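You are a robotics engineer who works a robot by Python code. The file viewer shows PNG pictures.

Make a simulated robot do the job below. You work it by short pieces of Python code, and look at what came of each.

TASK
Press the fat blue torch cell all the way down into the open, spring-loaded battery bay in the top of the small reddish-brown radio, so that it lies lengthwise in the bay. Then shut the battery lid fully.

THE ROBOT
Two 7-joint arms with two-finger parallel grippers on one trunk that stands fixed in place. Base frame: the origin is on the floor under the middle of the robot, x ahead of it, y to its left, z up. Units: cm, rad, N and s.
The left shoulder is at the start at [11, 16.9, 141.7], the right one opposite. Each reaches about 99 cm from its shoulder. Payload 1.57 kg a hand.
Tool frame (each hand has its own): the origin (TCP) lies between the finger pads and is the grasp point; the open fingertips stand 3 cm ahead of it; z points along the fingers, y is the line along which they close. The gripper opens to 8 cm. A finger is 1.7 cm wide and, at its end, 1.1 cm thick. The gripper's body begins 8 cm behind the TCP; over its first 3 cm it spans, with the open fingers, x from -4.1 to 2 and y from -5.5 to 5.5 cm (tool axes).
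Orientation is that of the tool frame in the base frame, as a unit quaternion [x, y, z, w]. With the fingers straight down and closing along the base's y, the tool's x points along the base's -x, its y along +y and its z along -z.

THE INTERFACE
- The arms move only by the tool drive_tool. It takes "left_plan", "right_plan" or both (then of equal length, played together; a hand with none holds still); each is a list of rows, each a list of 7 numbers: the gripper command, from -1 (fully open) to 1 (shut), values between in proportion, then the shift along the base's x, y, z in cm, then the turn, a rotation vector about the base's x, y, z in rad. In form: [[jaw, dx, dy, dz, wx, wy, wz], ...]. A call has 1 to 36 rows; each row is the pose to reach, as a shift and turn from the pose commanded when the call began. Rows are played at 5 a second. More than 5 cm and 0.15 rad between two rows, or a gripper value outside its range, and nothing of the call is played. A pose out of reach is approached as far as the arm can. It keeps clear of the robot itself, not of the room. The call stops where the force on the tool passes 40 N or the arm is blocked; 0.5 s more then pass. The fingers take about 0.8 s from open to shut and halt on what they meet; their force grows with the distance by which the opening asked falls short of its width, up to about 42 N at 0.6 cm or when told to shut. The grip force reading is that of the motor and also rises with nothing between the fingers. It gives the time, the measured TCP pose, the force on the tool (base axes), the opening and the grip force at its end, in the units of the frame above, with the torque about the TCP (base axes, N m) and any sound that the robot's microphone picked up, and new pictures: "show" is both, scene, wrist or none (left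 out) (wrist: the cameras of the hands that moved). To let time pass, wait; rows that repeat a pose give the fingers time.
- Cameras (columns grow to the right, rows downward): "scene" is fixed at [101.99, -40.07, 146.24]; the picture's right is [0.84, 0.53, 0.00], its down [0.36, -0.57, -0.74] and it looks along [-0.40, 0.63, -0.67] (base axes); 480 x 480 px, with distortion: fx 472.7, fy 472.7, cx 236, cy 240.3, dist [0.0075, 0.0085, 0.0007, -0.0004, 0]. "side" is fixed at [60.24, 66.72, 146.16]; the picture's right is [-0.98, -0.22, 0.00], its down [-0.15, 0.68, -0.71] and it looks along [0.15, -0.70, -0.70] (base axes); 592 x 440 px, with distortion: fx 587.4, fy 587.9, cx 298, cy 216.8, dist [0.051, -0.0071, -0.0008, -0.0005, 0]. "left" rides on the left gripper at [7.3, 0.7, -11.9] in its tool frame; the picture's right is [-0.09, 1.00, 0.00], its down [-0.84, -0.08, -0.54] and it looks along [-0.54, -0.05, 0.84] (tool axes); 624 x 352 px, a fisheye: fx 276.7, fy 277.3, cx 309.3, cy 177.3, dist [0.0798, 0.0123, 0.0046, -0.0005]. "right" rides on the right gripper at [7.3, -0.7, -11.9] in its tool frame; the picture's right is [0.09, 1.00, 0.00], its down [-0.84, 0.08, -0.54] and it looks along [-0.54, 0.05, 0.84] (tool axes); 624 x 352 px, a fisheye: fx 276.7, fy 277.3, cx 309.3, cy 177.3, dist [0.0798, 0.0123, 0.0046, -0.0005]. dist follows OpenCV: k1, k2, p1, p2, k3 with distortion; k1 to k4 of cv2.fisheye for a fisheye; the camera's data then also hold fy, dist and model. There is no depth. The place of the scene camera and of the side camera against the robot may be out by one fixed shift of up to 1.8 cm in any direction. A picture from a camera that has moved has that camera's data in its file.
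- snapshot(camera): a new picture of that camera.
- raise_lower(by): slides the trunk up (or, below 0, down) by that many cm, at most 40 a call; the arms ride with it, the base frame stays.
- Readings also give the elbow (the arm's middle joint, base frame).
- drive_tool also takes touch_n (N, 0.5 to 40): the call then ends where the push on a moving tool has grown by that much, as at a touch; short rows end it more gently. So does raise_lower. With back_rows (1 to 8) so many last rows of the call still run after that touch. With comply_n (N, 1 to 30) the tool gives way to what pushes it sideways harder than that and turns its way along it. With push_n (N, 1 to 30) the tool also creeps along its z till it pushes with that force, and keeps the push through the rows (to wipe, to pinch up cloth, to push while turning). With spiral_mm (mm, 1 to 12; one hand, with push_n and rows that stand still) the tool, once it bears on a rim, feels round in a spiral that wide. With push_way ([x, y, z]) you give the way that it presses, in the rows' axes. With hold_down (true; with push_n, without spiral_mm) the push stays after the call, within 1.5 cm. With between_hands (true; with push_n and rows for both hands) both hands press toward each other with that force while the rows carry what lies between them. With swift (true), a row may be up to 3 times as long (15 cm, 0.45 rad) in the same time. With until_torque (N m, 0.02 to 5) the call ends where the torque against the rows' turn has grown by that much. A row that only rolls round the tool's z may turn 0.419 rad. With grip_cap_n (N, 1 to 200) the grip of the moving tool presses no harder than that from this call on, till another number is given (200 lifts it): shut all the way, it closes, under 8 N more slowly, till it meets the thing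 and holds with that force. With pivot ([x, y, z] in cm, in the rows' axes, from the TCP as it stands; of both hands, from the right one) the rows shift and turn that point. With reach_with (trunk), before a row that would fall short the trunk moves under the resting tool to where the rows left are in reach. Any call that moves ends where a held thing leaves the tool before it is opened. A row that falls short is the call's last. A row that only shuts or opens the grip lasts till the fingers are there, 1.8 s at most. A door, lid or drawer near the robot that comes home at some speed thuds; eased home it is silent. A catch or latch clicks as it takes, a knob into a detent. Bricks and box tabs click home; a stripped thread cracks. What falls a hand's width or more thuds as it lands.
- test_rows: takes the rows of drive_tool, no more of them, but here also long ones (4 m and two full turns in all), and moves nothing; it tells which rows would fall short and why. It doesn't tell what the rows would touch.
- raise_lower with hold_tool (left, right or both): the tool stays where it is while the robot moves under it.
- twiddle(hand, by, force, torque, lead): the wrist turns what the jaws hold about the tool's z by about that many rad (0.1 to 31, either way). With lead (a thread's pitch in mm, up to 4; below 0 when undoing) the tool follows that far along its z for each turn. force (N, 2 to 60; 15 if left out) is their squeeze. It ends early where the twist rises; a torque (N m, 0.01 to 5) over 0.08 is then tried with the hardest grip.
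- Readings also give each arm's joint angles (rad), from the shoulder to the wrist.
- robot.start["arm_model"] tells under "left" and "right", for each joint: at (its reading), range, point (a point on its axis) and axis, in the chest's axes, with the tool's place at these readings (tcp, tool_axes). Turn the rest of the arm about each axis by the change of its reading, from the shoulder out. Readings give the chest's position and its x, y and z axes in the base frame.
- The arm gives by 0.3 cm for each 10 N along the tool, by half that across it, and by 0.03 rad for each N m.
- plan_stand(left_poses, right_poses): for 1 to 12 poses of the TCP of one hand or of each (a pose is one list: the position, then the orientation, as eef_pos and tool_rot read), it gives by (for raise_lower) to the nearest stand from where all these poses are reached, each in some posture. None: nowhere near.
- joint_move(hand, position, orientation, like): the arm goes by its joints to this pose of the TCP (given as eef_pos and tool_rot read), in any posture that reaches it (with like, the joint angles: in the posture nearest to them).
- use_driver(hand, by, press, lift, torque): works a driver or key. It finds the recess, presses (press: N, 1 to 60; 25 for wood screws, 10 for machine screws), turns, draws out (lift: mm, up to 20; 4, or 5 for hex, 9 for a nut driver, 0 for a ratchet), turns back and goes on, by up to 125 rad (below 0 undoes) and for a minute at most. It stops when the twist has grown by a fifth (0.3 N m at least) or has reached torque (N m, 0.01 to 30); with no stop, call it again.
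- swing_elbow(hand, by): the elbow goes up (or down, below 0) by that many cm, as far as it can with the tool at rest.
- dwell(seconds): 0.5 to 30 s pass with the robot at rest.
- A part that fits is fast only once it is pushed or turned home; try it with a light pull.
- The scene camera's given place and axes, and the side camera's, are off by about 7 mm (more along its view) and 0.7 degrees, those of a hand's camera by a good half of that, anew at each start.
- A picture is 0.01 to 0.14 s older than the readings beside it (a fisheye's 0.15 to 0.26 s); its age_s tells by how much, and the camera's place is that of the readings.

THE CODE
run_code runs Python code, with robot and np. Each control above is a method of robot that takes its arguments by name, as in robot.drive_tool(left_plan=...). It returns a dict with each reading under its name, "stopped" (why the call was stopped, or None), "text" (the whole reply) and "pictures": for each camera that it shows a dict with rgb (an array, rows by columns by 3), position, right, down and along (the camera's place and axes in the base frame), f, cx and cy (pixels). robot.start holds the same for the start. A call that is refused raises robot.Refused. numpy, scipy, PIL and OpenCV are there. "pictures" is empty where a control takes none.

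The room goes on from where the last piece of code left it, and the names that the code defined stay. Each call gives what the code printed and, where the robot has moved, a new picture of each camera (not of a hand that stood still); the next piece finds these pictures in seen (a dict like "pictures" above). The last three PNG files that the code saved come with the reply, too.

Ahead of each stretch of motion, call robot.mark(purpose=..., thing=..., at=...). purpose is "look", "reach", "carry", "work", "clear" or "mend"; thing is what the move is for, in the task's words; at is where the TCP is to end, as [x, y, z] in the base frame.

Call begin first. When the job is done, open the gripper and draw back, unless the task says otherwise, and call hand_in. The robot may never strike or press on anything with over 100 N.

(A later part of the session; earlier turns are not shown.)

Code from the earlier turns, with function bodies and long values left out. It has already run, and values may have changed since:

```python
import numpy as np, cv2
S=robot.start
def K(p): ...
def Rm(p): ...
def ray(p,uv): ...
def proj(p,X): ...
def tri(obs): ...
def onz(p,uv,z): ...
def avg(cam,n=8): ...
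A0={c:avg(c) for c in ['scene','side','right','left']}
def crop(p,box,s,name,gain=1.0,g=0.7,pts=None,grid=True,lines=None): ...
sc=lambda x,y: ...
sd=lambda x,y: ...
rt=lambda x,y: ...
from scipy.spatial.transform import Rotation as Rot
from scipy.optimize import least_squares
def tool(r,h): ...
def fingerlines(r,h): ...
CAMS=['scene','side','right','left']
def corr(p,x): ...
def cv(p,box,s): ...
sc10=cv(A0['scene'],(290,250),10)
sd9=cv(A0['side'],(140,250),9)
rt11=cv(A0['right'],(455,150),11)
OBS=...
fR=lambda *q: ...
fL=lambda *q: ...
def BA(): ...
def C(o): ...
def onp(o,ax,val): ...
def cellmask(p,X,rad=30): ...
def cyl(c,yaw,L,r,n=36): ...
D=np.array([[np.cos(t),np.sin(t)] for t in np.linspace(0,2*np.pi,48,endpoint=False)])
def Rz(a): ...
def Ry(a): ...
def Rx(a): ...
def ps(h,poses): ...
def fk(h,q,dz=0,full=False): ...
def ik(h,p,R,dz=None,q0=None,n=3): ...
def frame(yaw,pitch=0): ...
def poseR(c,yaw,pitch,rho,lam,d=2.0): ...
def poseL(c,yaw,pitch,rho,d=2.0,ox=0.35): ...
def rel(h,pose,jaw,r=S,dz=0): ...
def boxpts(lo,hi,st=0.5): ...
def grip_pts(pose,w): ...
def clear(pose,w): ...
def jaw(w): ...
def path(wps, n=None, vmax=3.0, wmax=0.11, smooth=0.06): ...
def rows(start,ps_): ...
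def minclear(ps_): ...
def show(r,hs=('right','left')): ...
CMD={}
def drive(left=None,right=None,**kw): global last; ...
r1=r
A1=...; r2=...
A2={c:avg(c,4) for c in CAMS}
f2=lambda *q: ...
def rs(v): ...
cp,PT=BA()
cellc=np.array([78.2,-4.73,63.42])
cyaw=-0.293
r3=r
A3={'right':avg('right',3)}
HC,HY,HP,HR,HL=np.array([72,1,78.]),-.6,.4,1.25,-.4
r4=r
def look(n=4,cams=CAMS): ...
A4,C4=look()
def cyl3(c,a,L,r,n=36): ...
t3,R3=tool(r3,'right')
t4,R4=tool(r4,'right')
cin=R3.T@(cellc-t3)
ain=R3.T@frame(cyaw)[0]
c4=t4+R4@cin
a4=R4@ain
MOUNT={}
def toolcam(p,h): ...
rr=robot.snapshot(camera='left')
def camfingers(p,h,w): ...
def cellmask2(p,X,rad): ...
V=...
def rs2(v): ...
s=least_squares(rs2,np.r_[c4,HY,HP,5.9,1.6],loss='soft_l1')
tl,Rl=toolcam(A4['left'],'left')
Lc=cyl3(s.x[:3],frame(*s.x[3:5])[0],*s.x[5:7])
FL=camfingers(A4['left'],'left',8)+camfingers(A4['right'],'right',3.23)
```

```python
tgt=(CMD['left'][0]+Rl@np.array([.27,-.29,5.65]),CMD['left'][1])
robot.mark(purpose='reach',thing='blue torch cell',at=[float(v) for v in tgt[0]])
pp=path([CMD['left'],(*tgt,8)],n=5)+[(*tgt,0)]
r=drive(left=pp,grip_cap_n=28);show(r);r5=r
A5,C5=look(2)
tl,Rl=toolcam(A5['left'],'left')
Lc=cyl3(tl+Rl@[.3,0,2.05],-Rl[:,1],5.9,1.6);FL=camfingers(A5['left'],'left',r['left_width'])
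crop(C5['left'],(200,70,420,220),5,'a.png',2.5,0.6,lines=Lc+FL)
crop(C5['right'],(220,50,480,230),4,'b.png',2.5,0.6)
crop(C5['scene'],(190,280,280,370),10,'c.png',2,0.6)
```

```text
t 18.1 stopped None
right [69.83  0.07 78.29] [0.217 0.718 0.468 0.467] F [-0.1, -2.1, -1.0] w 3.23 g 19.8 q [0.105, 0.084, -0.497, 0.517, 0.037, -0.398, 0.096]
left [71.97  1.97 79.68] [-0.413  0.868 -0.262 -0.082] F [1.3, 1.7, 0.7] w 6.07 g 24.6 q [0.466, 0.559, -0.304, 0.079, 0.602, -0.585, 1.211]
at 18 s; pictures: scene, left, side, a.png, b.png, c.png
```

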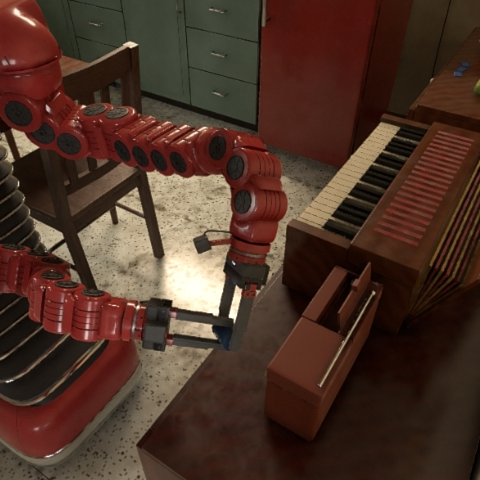

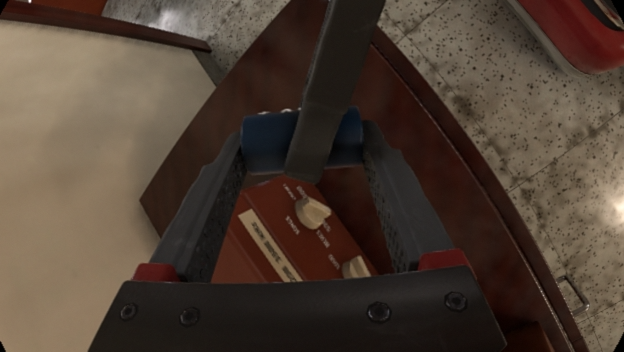

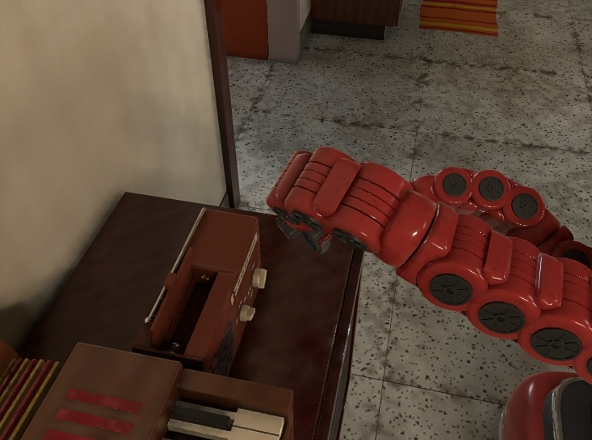

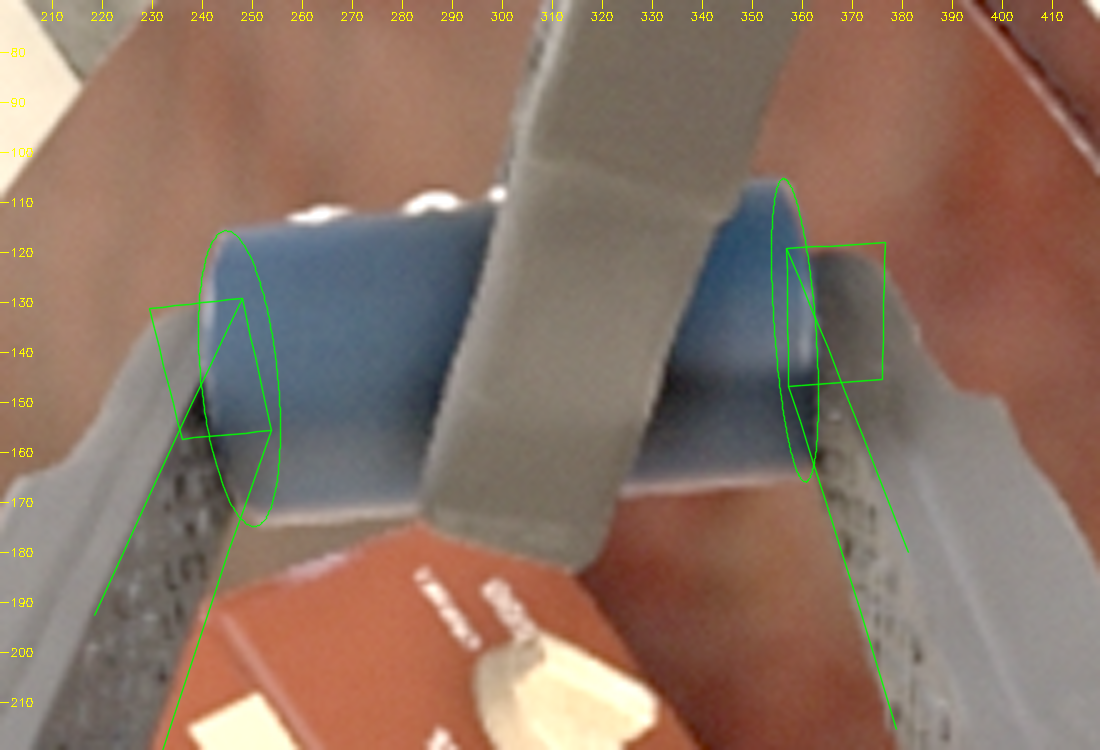

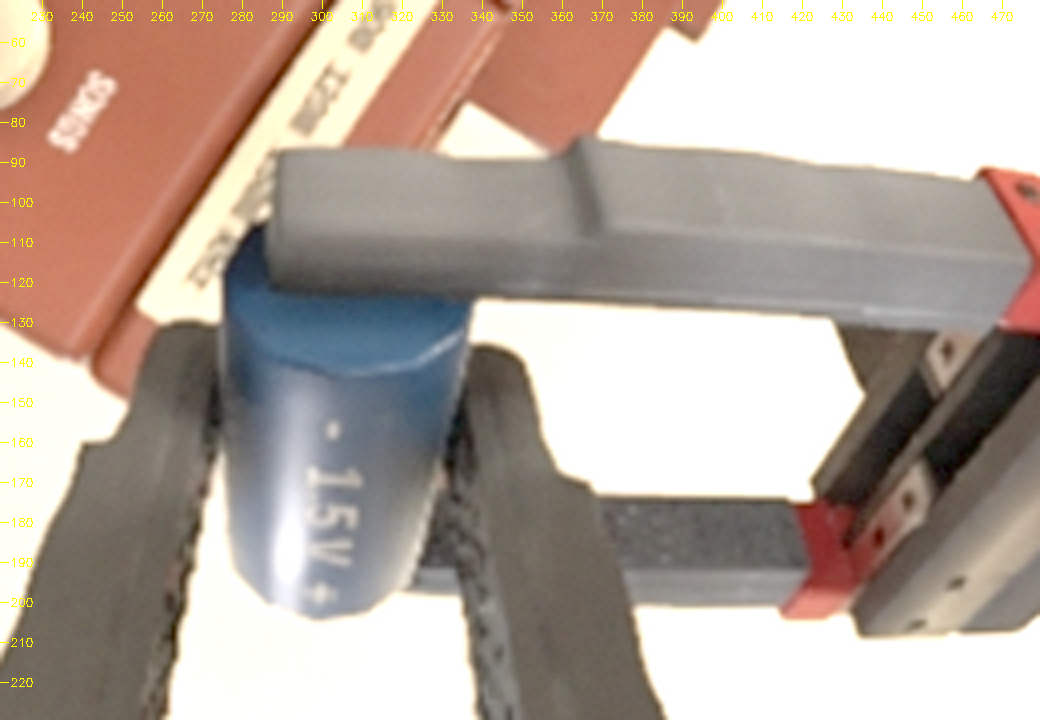

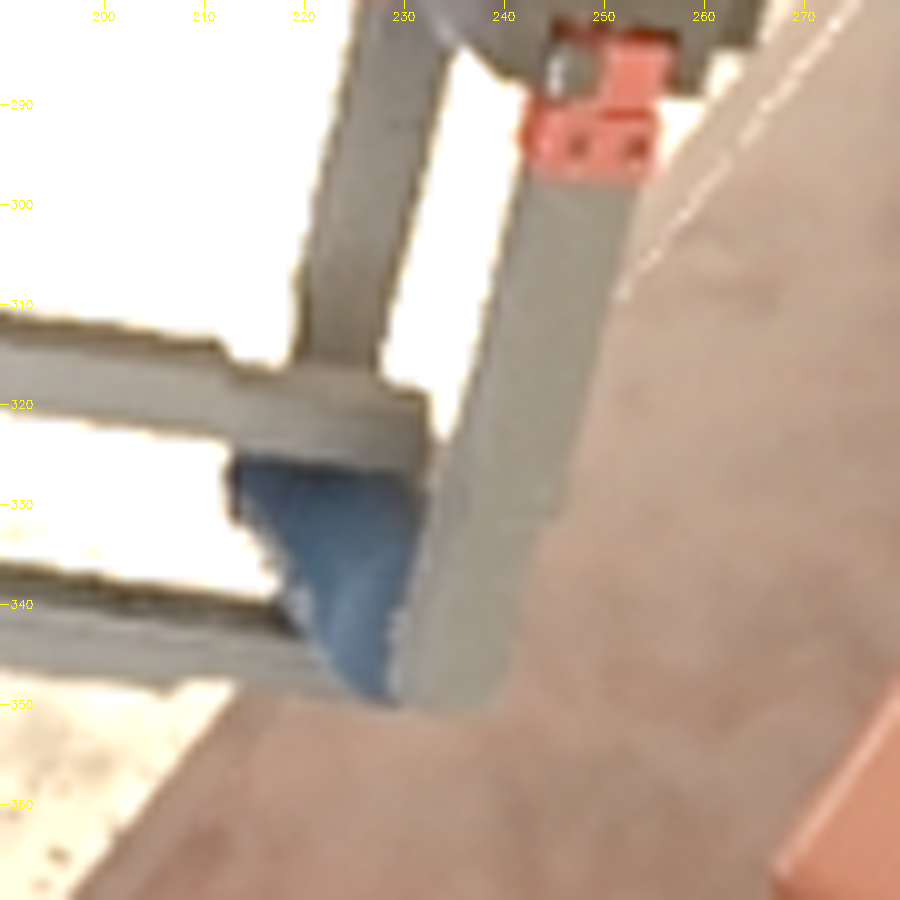

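```python
DL,OX,RHO=2.05,0.3,0.56
zR=CMD['right'][1].as_matrix()[:,2]
back=(CMD['right'][0]-9*zR,CMD['right'][1])
hover=poseL([84.4,19.0,81.2],-np.pi/2,0,RHO,DL,OX)
pl_=path([CMD['left'],(*poseL([77.5,14,82],-1.3,.1,.33,DL,OX),0),(*hover,0)],smooth=.08)
print(len(pl_),minclear([(p,R,6.1) for p,R,w in pl_]))
cc=np.array([p+R.apply([OX,0,DL]) for p,R,w in pl_]);print(cc[-6:])
robot.mark(purpose='clear',thing='blue torch cell',at=[float(v) for v in back[0]])
o=(*CMD['right'][:2],5.6)
r=drive(right=[o]+path([o,(*back,5.6)]));show(r)
assert r['stopped'] is None and r['left_width']>5.8
robot.mark(purpose='carry',thing='blue torch cell',at=[float(v) for v in poseL([85.6,19.0,75.8],-np.pi/2,0,RHO,DL,OX)[0]])
r=drive(left=pl_);show(r);r6=r
A6,C6=look(6)
crop(C6['left'],(150,40,470,260),4,'a.png',2.2,0.6,pts=list(PT.values()))
crop(C6['scene'],(280,230,395,350),9,'b.png',1.6,0.6,pts=list(PT.values()))
```

```text
16 {'radio': 2.3, 'knobs': 6.3, 'lid': 0.7, 'harm': 6.1, 'table': 13.8}
[[78.329 14.306 81.725]
 [79.919 15.709 81.675]
 [81.744 17.084 81.493]
 [83.221 18.153 81.33 ]
 [84.108 18.79  81.232]
 [84.4   19.    81.2  ]]
t 20.3 stopped None
right [62.1  -4.11 79.47] [0.217 0.719 0.467 0.467] F [0.6, -0.3, -0.3] w 5.61 g 0.0 q [-0.038, 0.028, -0.333, 0.642, 0.218, -0.485, 0.325]
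left [71.95  1.96 79.7 ] [-0.413  0.868 -0.264 -0.081] F [-0.2, -1.5, -0.4] w 6.07 g 24.6 q [0.468, 0.557, -0.304, 0.082, 0.604, -0.586, 1.213]
t 24.1 stopped None
right [62.08 -4.08 79.48] [0.217 0.719 0.465 0.468] F [-0.5, -1.2, 0.3] w 5.61 g 0.1 q [-0.035, 0.028, -0.33, 0.642, 0.227, -0.483, 0.326]
left [83.38 19.09 83.22] [0.    0.961 0.003 0.276] F [-0.2, -0.1, -0.7] w 6.07 g 25.1 q [0.428, 0.553, -0.267, 0.117, -0.021, -0.517, 0.11]
at 24 s; pictures: scene, right, left, side, a.png, b.png
```

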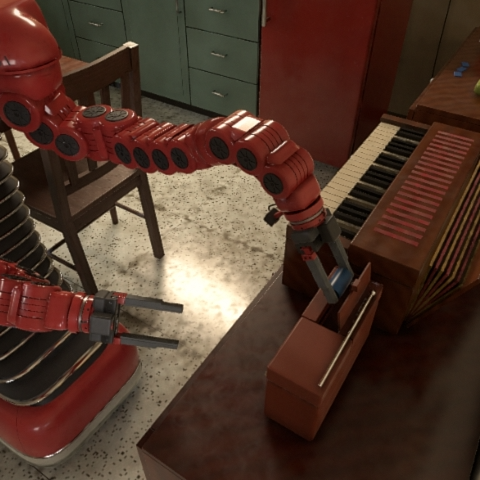

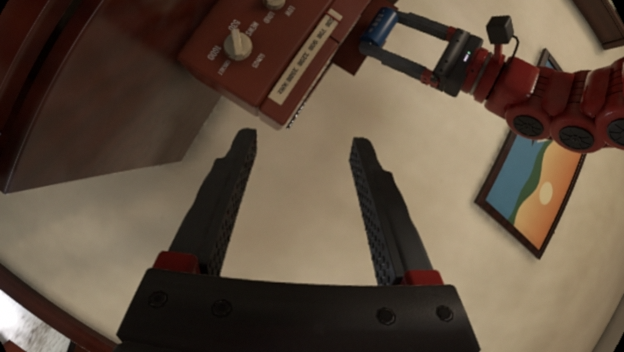

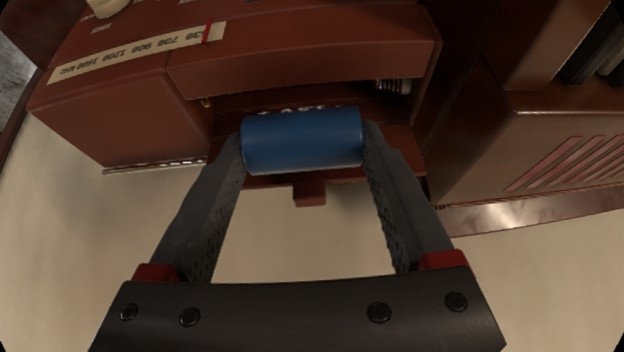

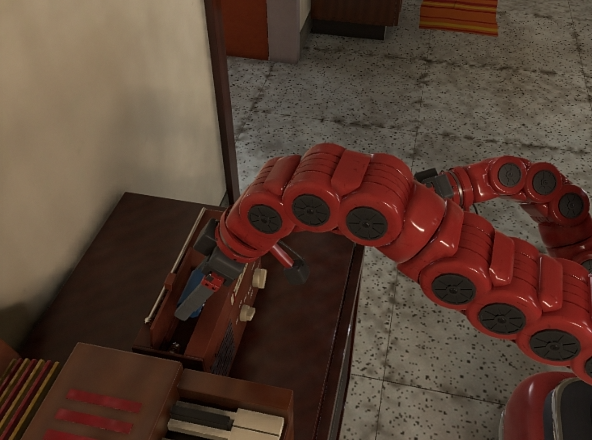

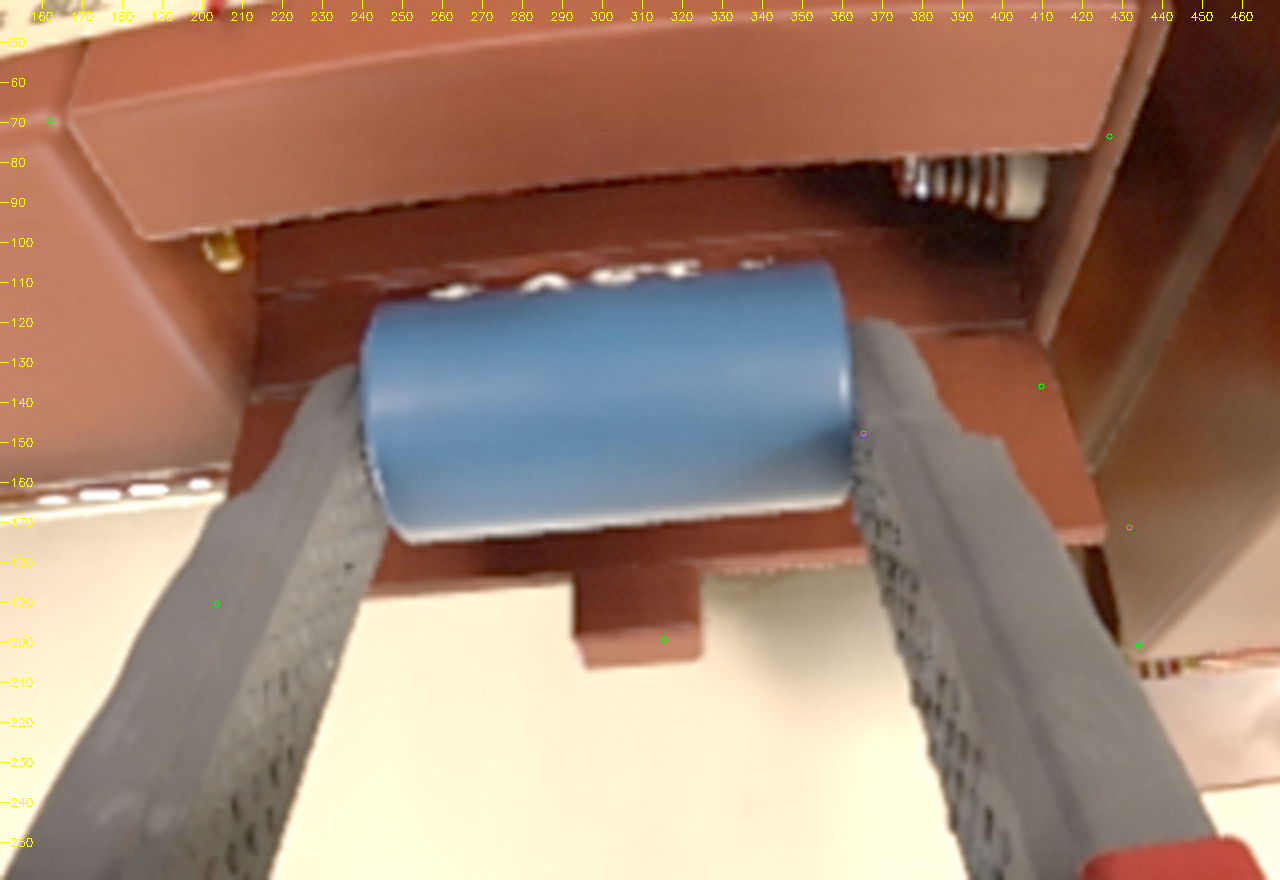

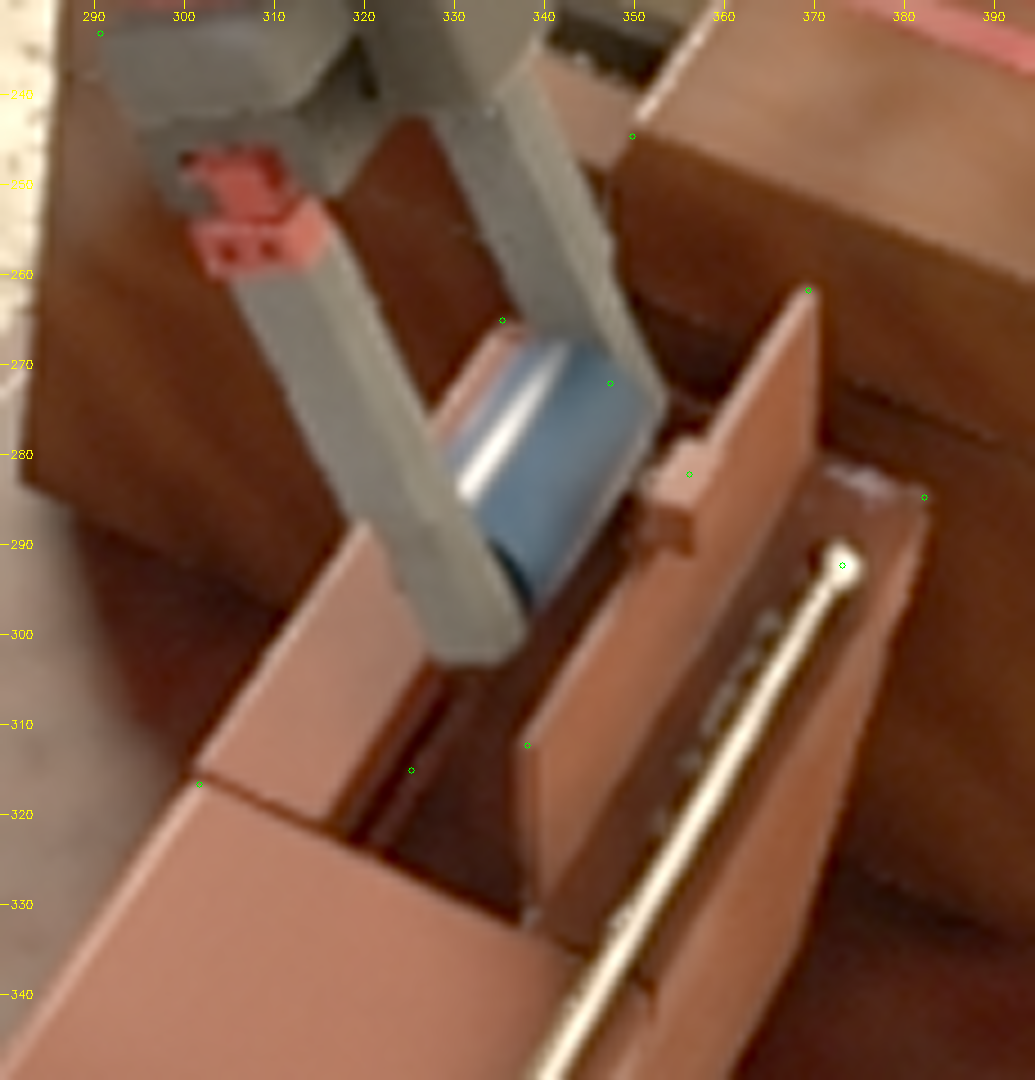

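```python
l6=cv(A6['left'],(150,40),4);l4=cv(A4['left'],(200,50),5);l5=cv(A5['left'],(200,70),5);r4b=cv(A4['right'],(220,0),4)
OBS['lid_far']+=[l6(1102,534)]
OBS['tab']+=[l6(640,648),r4b(713,218)]
OBS['lid_near']+=[r4b(578,367)]
OBS['bay_front_far']+=[l6(1088,148)]
OBS['bay_front_near']=[sd9(703,200),sc10(258,712),rt11(208,258),l6(146,238)]
OBS['deck_near']=[sd9(855,222),sc10(122,650),rt11(272,103),l6(72,122)]
OBS['h_mid']+=[l6(1134,655)]
OBS['bot']+=[l4(503,478)]
cp,PT=BA()
C0={c:corr(A0[c],cp[c]) for c in CAMS};C6={c:corr(A6[c],cp[c]) for c in CAMS}
def C(o): return corr(o[0],cp[o[0]['cam']]),o[1]
tl,Rl=toolcam(A6['left'],'left');print('tool',tl,CMD['left'][0],r6['left_eef_pos'],Rl.T)
c6=tl+Rl@[OX,0,DL];print('cell',c6)
Lc=cyl3(c6,-Rl[:,1],5.9,1.62);FL=camfingers(A6['left'],'left',6.07)
crop(C6['side'],(140,250,240,370),9,'a.png',2.2,0.6,lines=Lc+FL)
crop(C6['scene'],(280,230,395,350),9,'b.png',1.6,0.6,lines=Lc+FL)
crop(C6['left'],(150,40,470,260),4,'c.png',2.2,0.6,lines=Lc+FL,pts=list(PT.values()))
print('ledge near',tri([C(l6(258,293)),C(sd9(490,250))]))
print('hinge near',tri([C(l6(250,398)),C(sd9(462,165))]))
print('hinge far',tri([C(l6(1025,325)),C(sd9(122,868))]))
print('gold',tri([C(l6(225,245)),C(sd9(587,262))]))
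print('spring tip',onp(C(l6(900,170)),0,85.6),'base',onp(C(l6(1047,180)),0,85.6),onp(C(l6(1025,218)),0,85.6))
```

```text
scene [-1.697  0.233  1.324 -0.005 -0.003 -0.007]
side [ 1.685 -0.314  1.884 -0.002 -0.007  0.009]
right [ 0.444 -0.16  -0.069 -0.014  0.     0.003]
left [ 0.443  0.251  0.783 -0.009 -0.005  0.002]
top_front_near [81.06 -0.85 77.58] [0.08 0.08 0.11] [0.3, 0.5, 0.1, 0.3]
top_front_mid [81.2  11.39 77.75] [0.1  0.09 0.11] [0.1, 0.7, 1.4]
top_front_far [80.98 26.73 77.78] [0.09 0.09 0.11] [0.1, 0.5, 0.4, 1.2]
top_back_far [90.73 26.82 77.71] [0.12 0.1  0.14] [0.6, 0.1, 1.2]
lid_near [87.25 12.   82.39] [0.09 0.08 0.07] [0.2, 0.8, 0.5]
lid_far [87.32 26.35 82.44] [0.09 0.07 0.07] [0.4, 0.3, 0.4, 0.8, 0.1]
tab [87.44 18.97 83.59] [0.08 0.05 0.05] [0.6, 0.6, 0.1, 0.4, 0.5]
ant [90.1  22.93 78.83] [0.11 0.1  0.13] [0.2, 0.1]
bay_front_far [83.72 26.33 77.72] [0.09 0.07 0.09] [0.2, 0.2, 0.8, 1.1, 0.3]
cell [78.37 -4.82 63.5 ] [0.1  0.1  0.17] [0.4, 0.5, 0.7, 1.1]
plus [80.16 -5.3  65.12] [0.1  0.06 0.09] [0.2, 0.2, 0.8, 0.2]
minus [76.44 -4.26 65.02] [0.07 0.05 0.08] [0.5, 0.5, 0.3, 0.4, 0.7]
bot [81.28 -0.58 62.19] [0.12 0.09 0.23] [1.0, 1.4, 0.6]
bot_far [81.08 26.49 62.29] [0.12 0.16 0.13] [0.4, 0.3, 0.2]
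h_front [68.09 29.86 80.35] [0.09 0.09 0.14] [1.5, 0.3, 1.5, 0.7]
h_mid [83.3  24.85 85.68] [0.1  0.1  0.07] [1.4, 53.4, 33.6, 17.6, 1.9]
h_back [95.84 29.66 81.74] [0.15 0.12 0.17] [4.9, 0.1, 1.0, 1.0]
t_back [115.48 -17.57  61.79] [0.25 0.19 0.28] [0.2, 0.2]
t_front [ 66.26 -17.55  61.52] [0.12 0.13 0.35] [0.1, 0.1]
knob [64.86 39.74 68.93] [0.14 0.16 0.23] [0.4, 0.4]
knob2 [64.88 49.69 68.9 ] [0.14 0.19 0.26] [0.1, 0.1]
bay_front_near [83.69 11.81 77.65] [0.09 0.06 0.08] [0.4, 0.7, 1.0, 0.4]
deck_near [81.07 11.87 77.68] [0.08 0.06 0.08] [0.2, 0.4, 0.6, 0.2]
[[-0.8, -1.0], [-0.6, -1.1], [1.3, -0.1], [1.1, 0.0], [-0.3, 0.1], [0.3, 0.8], [-2.4, -0.3], [-2.8, 1.3], [-0.4, 0.5], [-0.3, 0.0], [1.1, -2.1], [-0.9, -1.5], [-0.0, -1.5], [0.1, 0.1], [-0.7, -1.2], [-0.9, -1.9]]
tool [83.394 18.859 83.187] [83.565 19.    83.096] [83.38, 19.09, 83.22] [[-0.848  0.002 -0.531]
 [ 0.001  1.     0.004]
 [ 0.531  0.003 -0.848]]
cell [84.227 18.866 81.291]
ledge near (array([87.681, 11.96 , 75.636]), [array([ 0.9, -0.9]), array([ 0. , -0.7])])
hinge near (array([87.772, 12.093, 78.016]), [array([ 1.3, -1.1]), array([ 0.1, -0.8])])
hinge far (array([87.96 , 26.175, 77.963]), [array([-0.2,  0.3]), array([0.1, 0.2])])
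gold (array([85.884, 12.063, 75.909]), [array([ 1.2, -1.1]), array([ 0. , -0.8])])
spring tip [85.6  23.91 76.22] base [85.6   26.399 76.615] [85.6   25.804 77.434]
at 24 s; pictures: a.png, b.png, c.png
```

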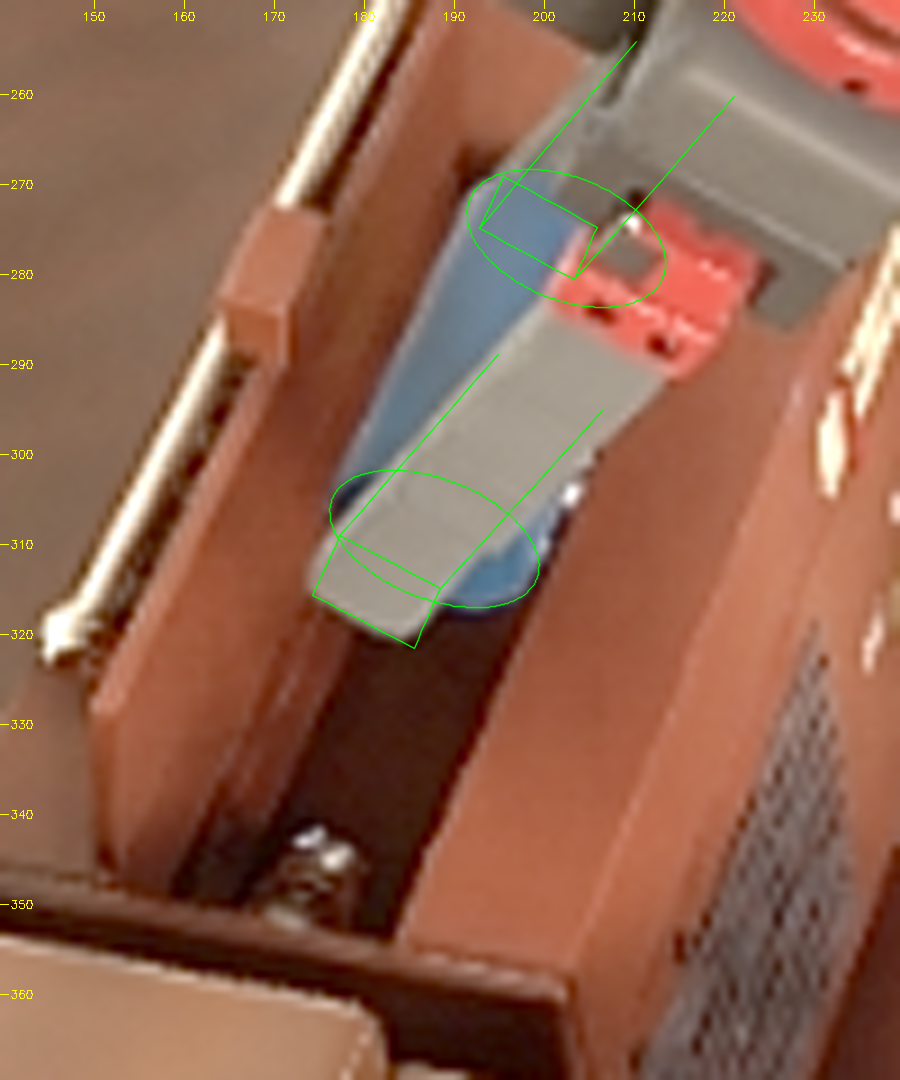

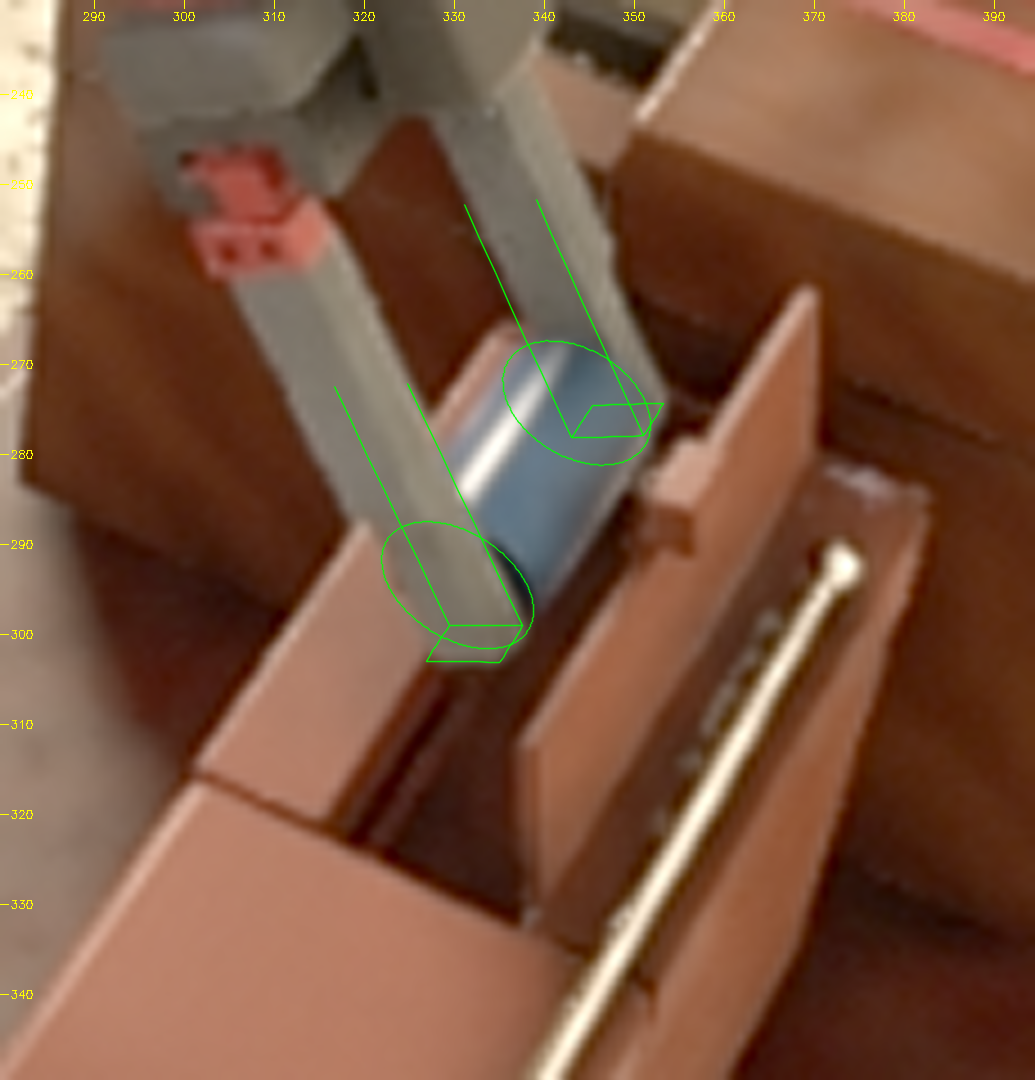

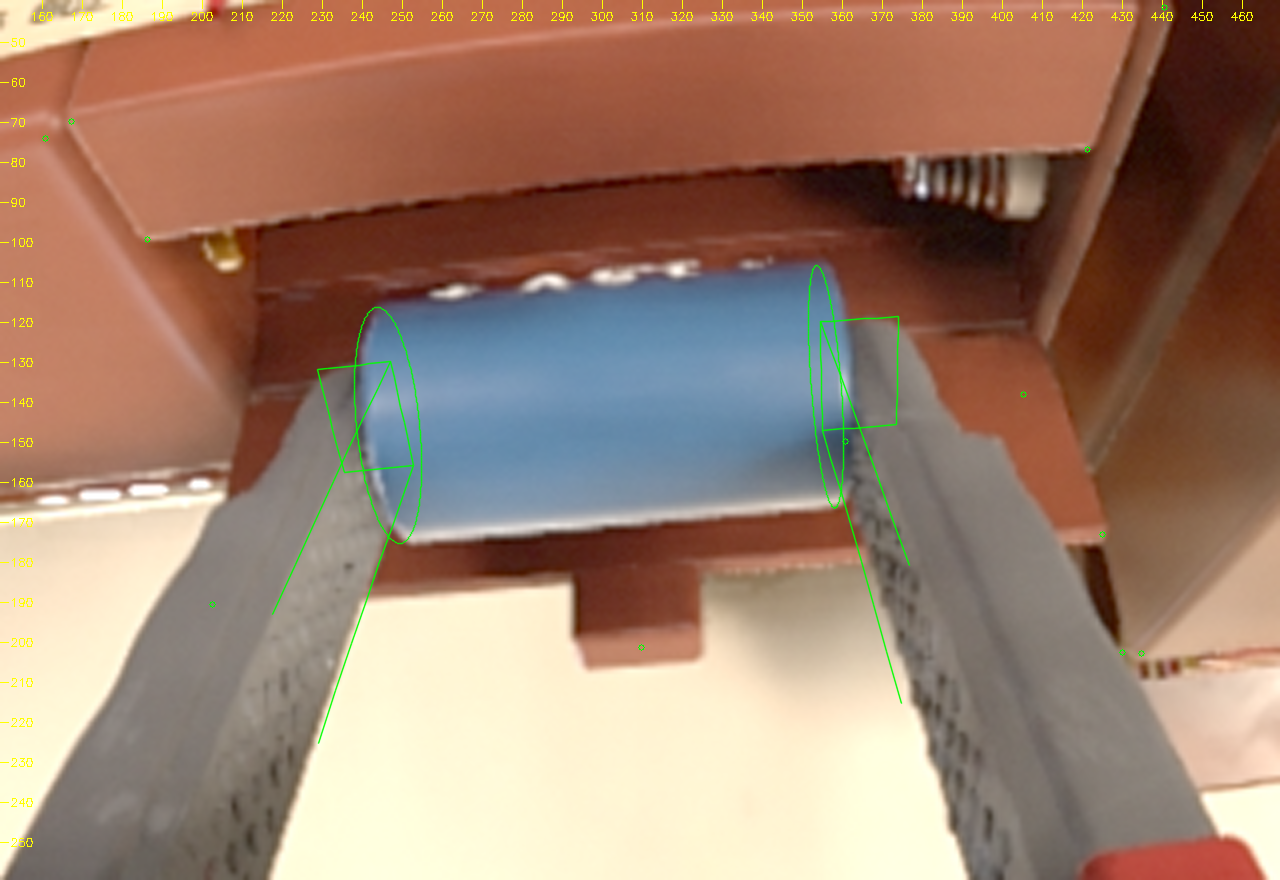

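```python
OBS['h_mid'].pop();OBS['h_back']=OBS['h_back'][1:]+[l6(1134,655)]
import io,contextlib
with contextlib.redirect_stdout(io.StringIO()): cp,PT=BA()
for k in('bay_front_near','bay_front_far','lid_near','lid_far','tab','top_front_far','top_back_far'):print(k,PT[k])
hn=tri([C(l6(250,398)),C(sd9(462,165))])[0];hf=tri([C(l6(1025,325)),C(sd9(122,868))])[0];gold=tri([C(l6(225,245)),C(sd9(587,262))])[0]
print(hn,hf,gold,onp(C(l6(900,170)),0,85.8))
BX=(PT['bay_front_near'][0]+PT['bay_front_far'][0]+hn[0]+hf[0])/4;print('BX',BX)
assert abs(BX-85.75)<.2
off=CMD['left'][0]-tl;print(off)
BY=18.65
def PL(c,rho=RHO,d=DL,ox=OX):
    p,R=poseL(c,-np.pi/2,0,rho,d,ox);return p+off,R
pp=path([CMD['left'],(*PL([BX-.1,BY,79.0]),0),(*PL([BX,BY,77.6]),0),(*PL([BX,BY,75.3]),0)],n=16,smooth=.05)
robot.mark(purpose='carry',thing='blue torch cell',at=[float(v) for v in PL([BX,BY,75.7])[0]])
r=drive(left=pp,touch_n=5);print(r['text']);r7=r
A7,C7=look(4)
tl7,Rl7=toolcam(A7['left'],'left');c7=tl7+Rl7@[OX,0,DL];print('cell',c7)
crop(C7['side'],(140,250,240,370),9,'a.png',2.2,0.6)
crop(C7['scene'],(280,230,395,350),9,'b.png',1.6,0.6)
crop(C7['left'],(150,40,470,260),4,'c.png',2.2,0.6)
```

```text
bay_front_near [83.682 11.827 77.672]
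bay_front_far [83.747 26.323 77.692]
lid_near [87.255 12.013 82.387]
lid_far [87.338 26.343 82.417]
tab [87.424 18.962 83.58 ]
top_front_far [80.949 26.788 77.745]
top_back_far [90.73  26.87  77.658]
[87.78  12.106 77.996] [88.002 26.183 77.902] [85.882 12.085 75.906] [85.8   23.934 76.044]
BX 85.80260883106791
[ 0.172  0.141 -0.091]
time: 28.0
left_eef_pos: [84.92, 18.81, 77.52]
left_tool_rot: [0.0, 0.961, 0.003, 0.276]
left_contact_force: [0.3, 1.2, 1.3]
left_ft_torque: [0.06, -0.02, 0.02]
left_width: 6.07
left_gripper_force: 24.5
left_joint angles: [0.316, 0.527, -0.197, 0.096, -0.045, -0.468, 0.075]
left_elbow: [52.28, 20.1, 95.13]
right_eef_pos: [62.1, -4.12, 79.45]
right_tool_rot: [0.218, 0.72, 0.465, 0.467]
right_contact_force: [-0.2, 0.2, 0.0]
right_ft_torque: [-0.03, -0.03, 0.02]
right_width: 5.61
right_gripper_force: 0.0
right_joint angles: [-0.035, 0.03, -0.332, 0.642, 0.223, -0.485, 0.326]
right_elbow: [27.32, -8.08, 69.89]
left joints allow a turn about the tool's z of: [2.967, -3.142]
trunk travel left (down, up): [-39.2, 49.8]
chest position: [0.25, 0.11, 99.14]
chest axes: [[1.0, 0.0001, -0.0027], [-0.0001, 1.0, -0.0004], [0.0027, 0.0004, 1.0]]
stopped in row 16 (left hand): the force on the tool changed by as much as was asked; the commanded pose now lies on the row's line, as far along as the tool got
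cell [85.855 18.653 75.532]
at 28 s; pictures: scene, left, side, a.png, b.png, c.png
```

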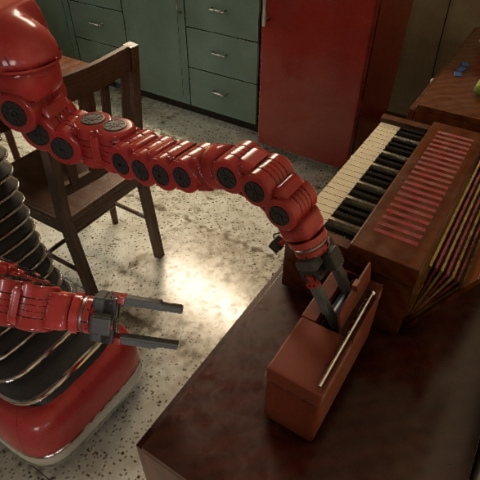

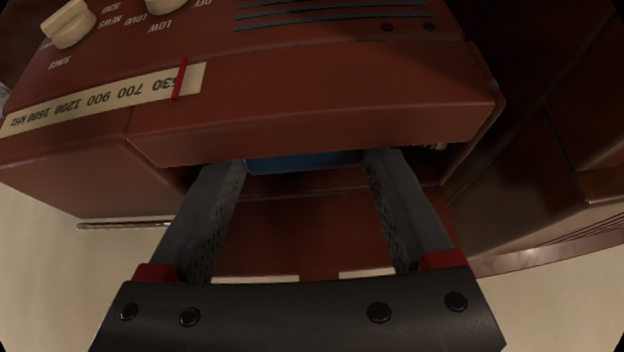

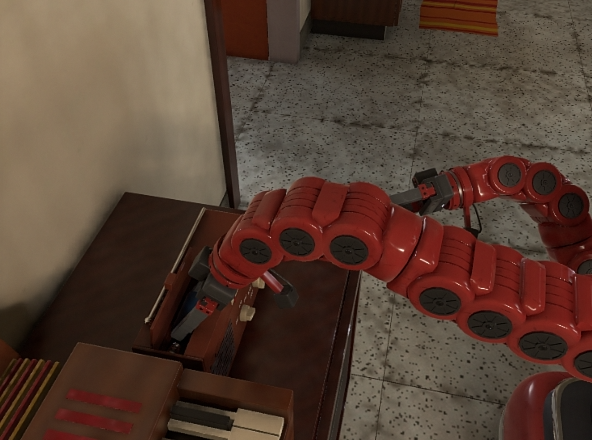

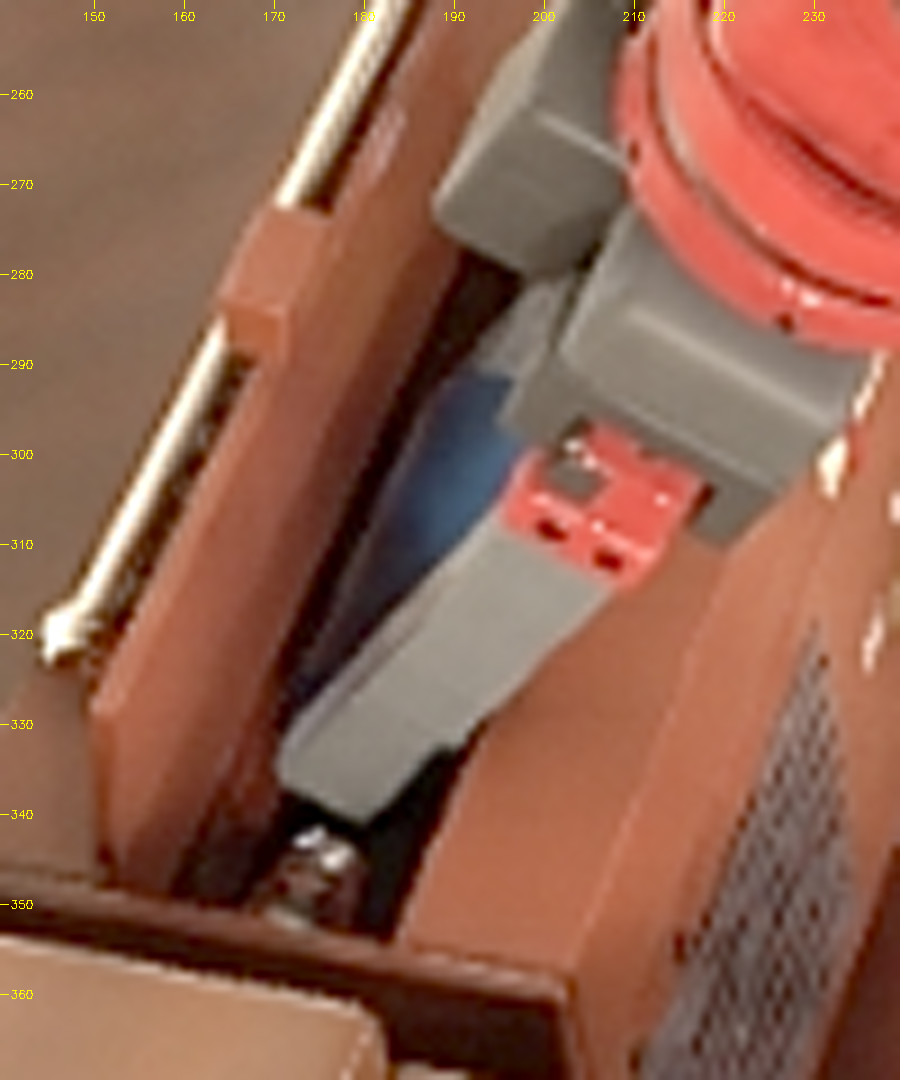

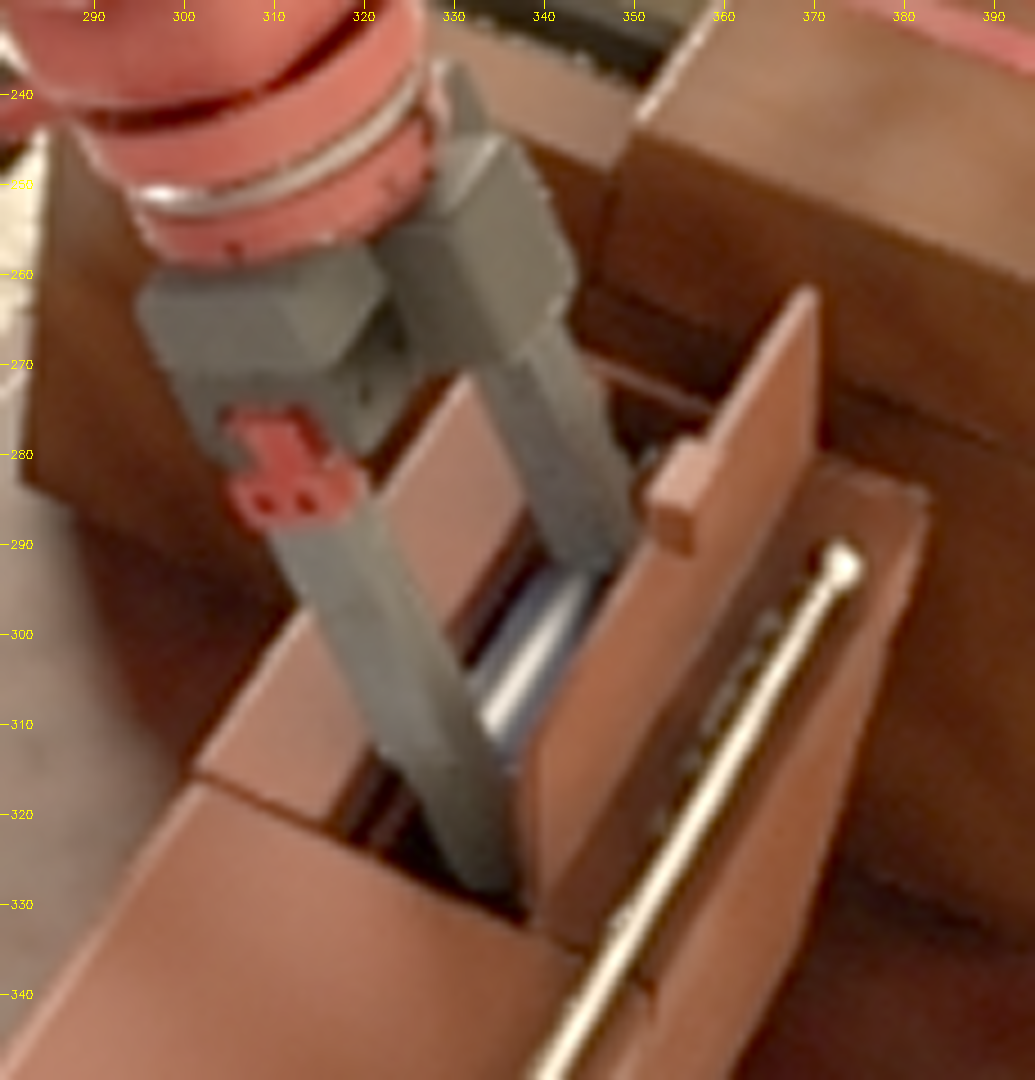

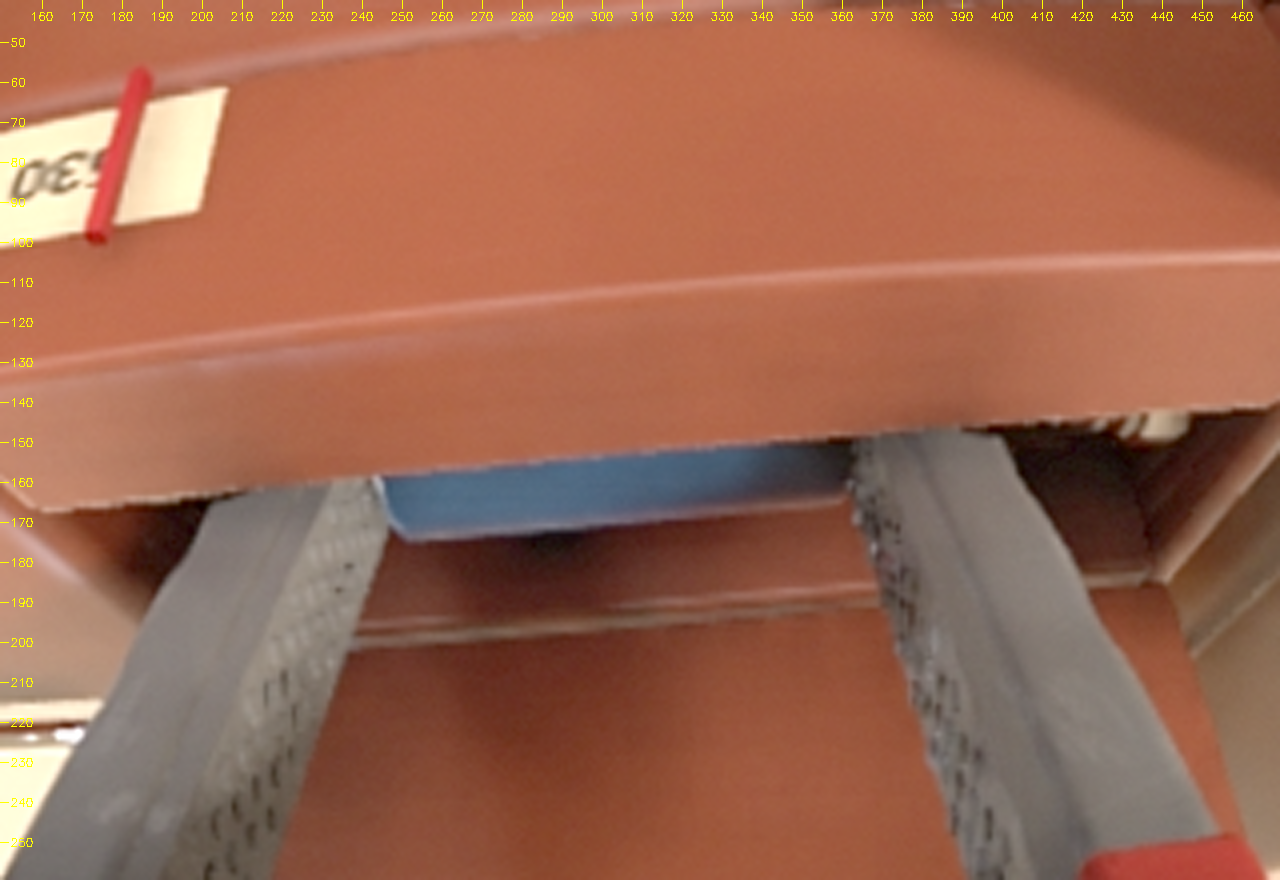

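```python
CMD['left']=(tl7+off,pp[-1][1],0)
p0,Q0,_=CMD['left']
robot.mark(purpose='work',thing='blue torch cell',at=[float(v) for v in p0+[0,0,-.4]])
r=drive(left=[(p0+[0,0,-d],Q0,0) for d in (.1,.2,.3,.4,.4,.4,.4)]);print(r['text']);r8=r
A8,C8=look(2)
tl8,Rl8=toolcam(A8['left'],'left');print('cell',tl8+Rl8@[OX,0,DL])
crop(C8['left'],(150,40,470,260),4,'c.png',2.2,0.6)
```

```text
time: 29.7
left_eef_pos: [84.87, 18.81, 77.51]
left_tool_rot: [0.0, 0.96, 0.003, 0.279]
left_contact_force: [1.6, -0.2, 8.3]
left_mean force: [0.41, 0.46, 7.61]
left_ft_torque: [0.08, -0.13, 0.02]
left_width: 6.07
left_gripper_force: 24.7
left_joint angles: [0.319, 0.522, -0.201, 0.103, -0.052, -0.471, 0.073]
left_elbow: [51.98, 20.11, 95.0]
right_eef_pos: [62.07, -4.13, 79.48]
right_tool_rot: [0.217, 0.719, 0.467, 0.467]
right_contact_force: [0.7, 1.8, 0.2]
right_mean force: [0.09, -0.14, -0.37]
right_ft_torque: [-0.02, 0.01, 0.01]
right_width: 5.61
right_gripper_force: 0.0
right_joint angles: [-0.035, 0.03, -0.332, 0.642, 0.223, -0.485, 0.326]
right_elbow: [27.32, -8.08, 69.89]
left joints allow a turn about the tool's z of: [3.142, -3.142]
trunk travel left (down, up): [-39.2, 49.8]
chest position: [0.24, -0.03, 99.2]
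chest axes: [[1.0, 0.0, -0.0021], [0.0, 1.0, -0.0001], [0.0021, 0.0001, 1.0]]
cell [85.796 18.648 75.489]
at 30 s; pictures: scene, side, c.png
```

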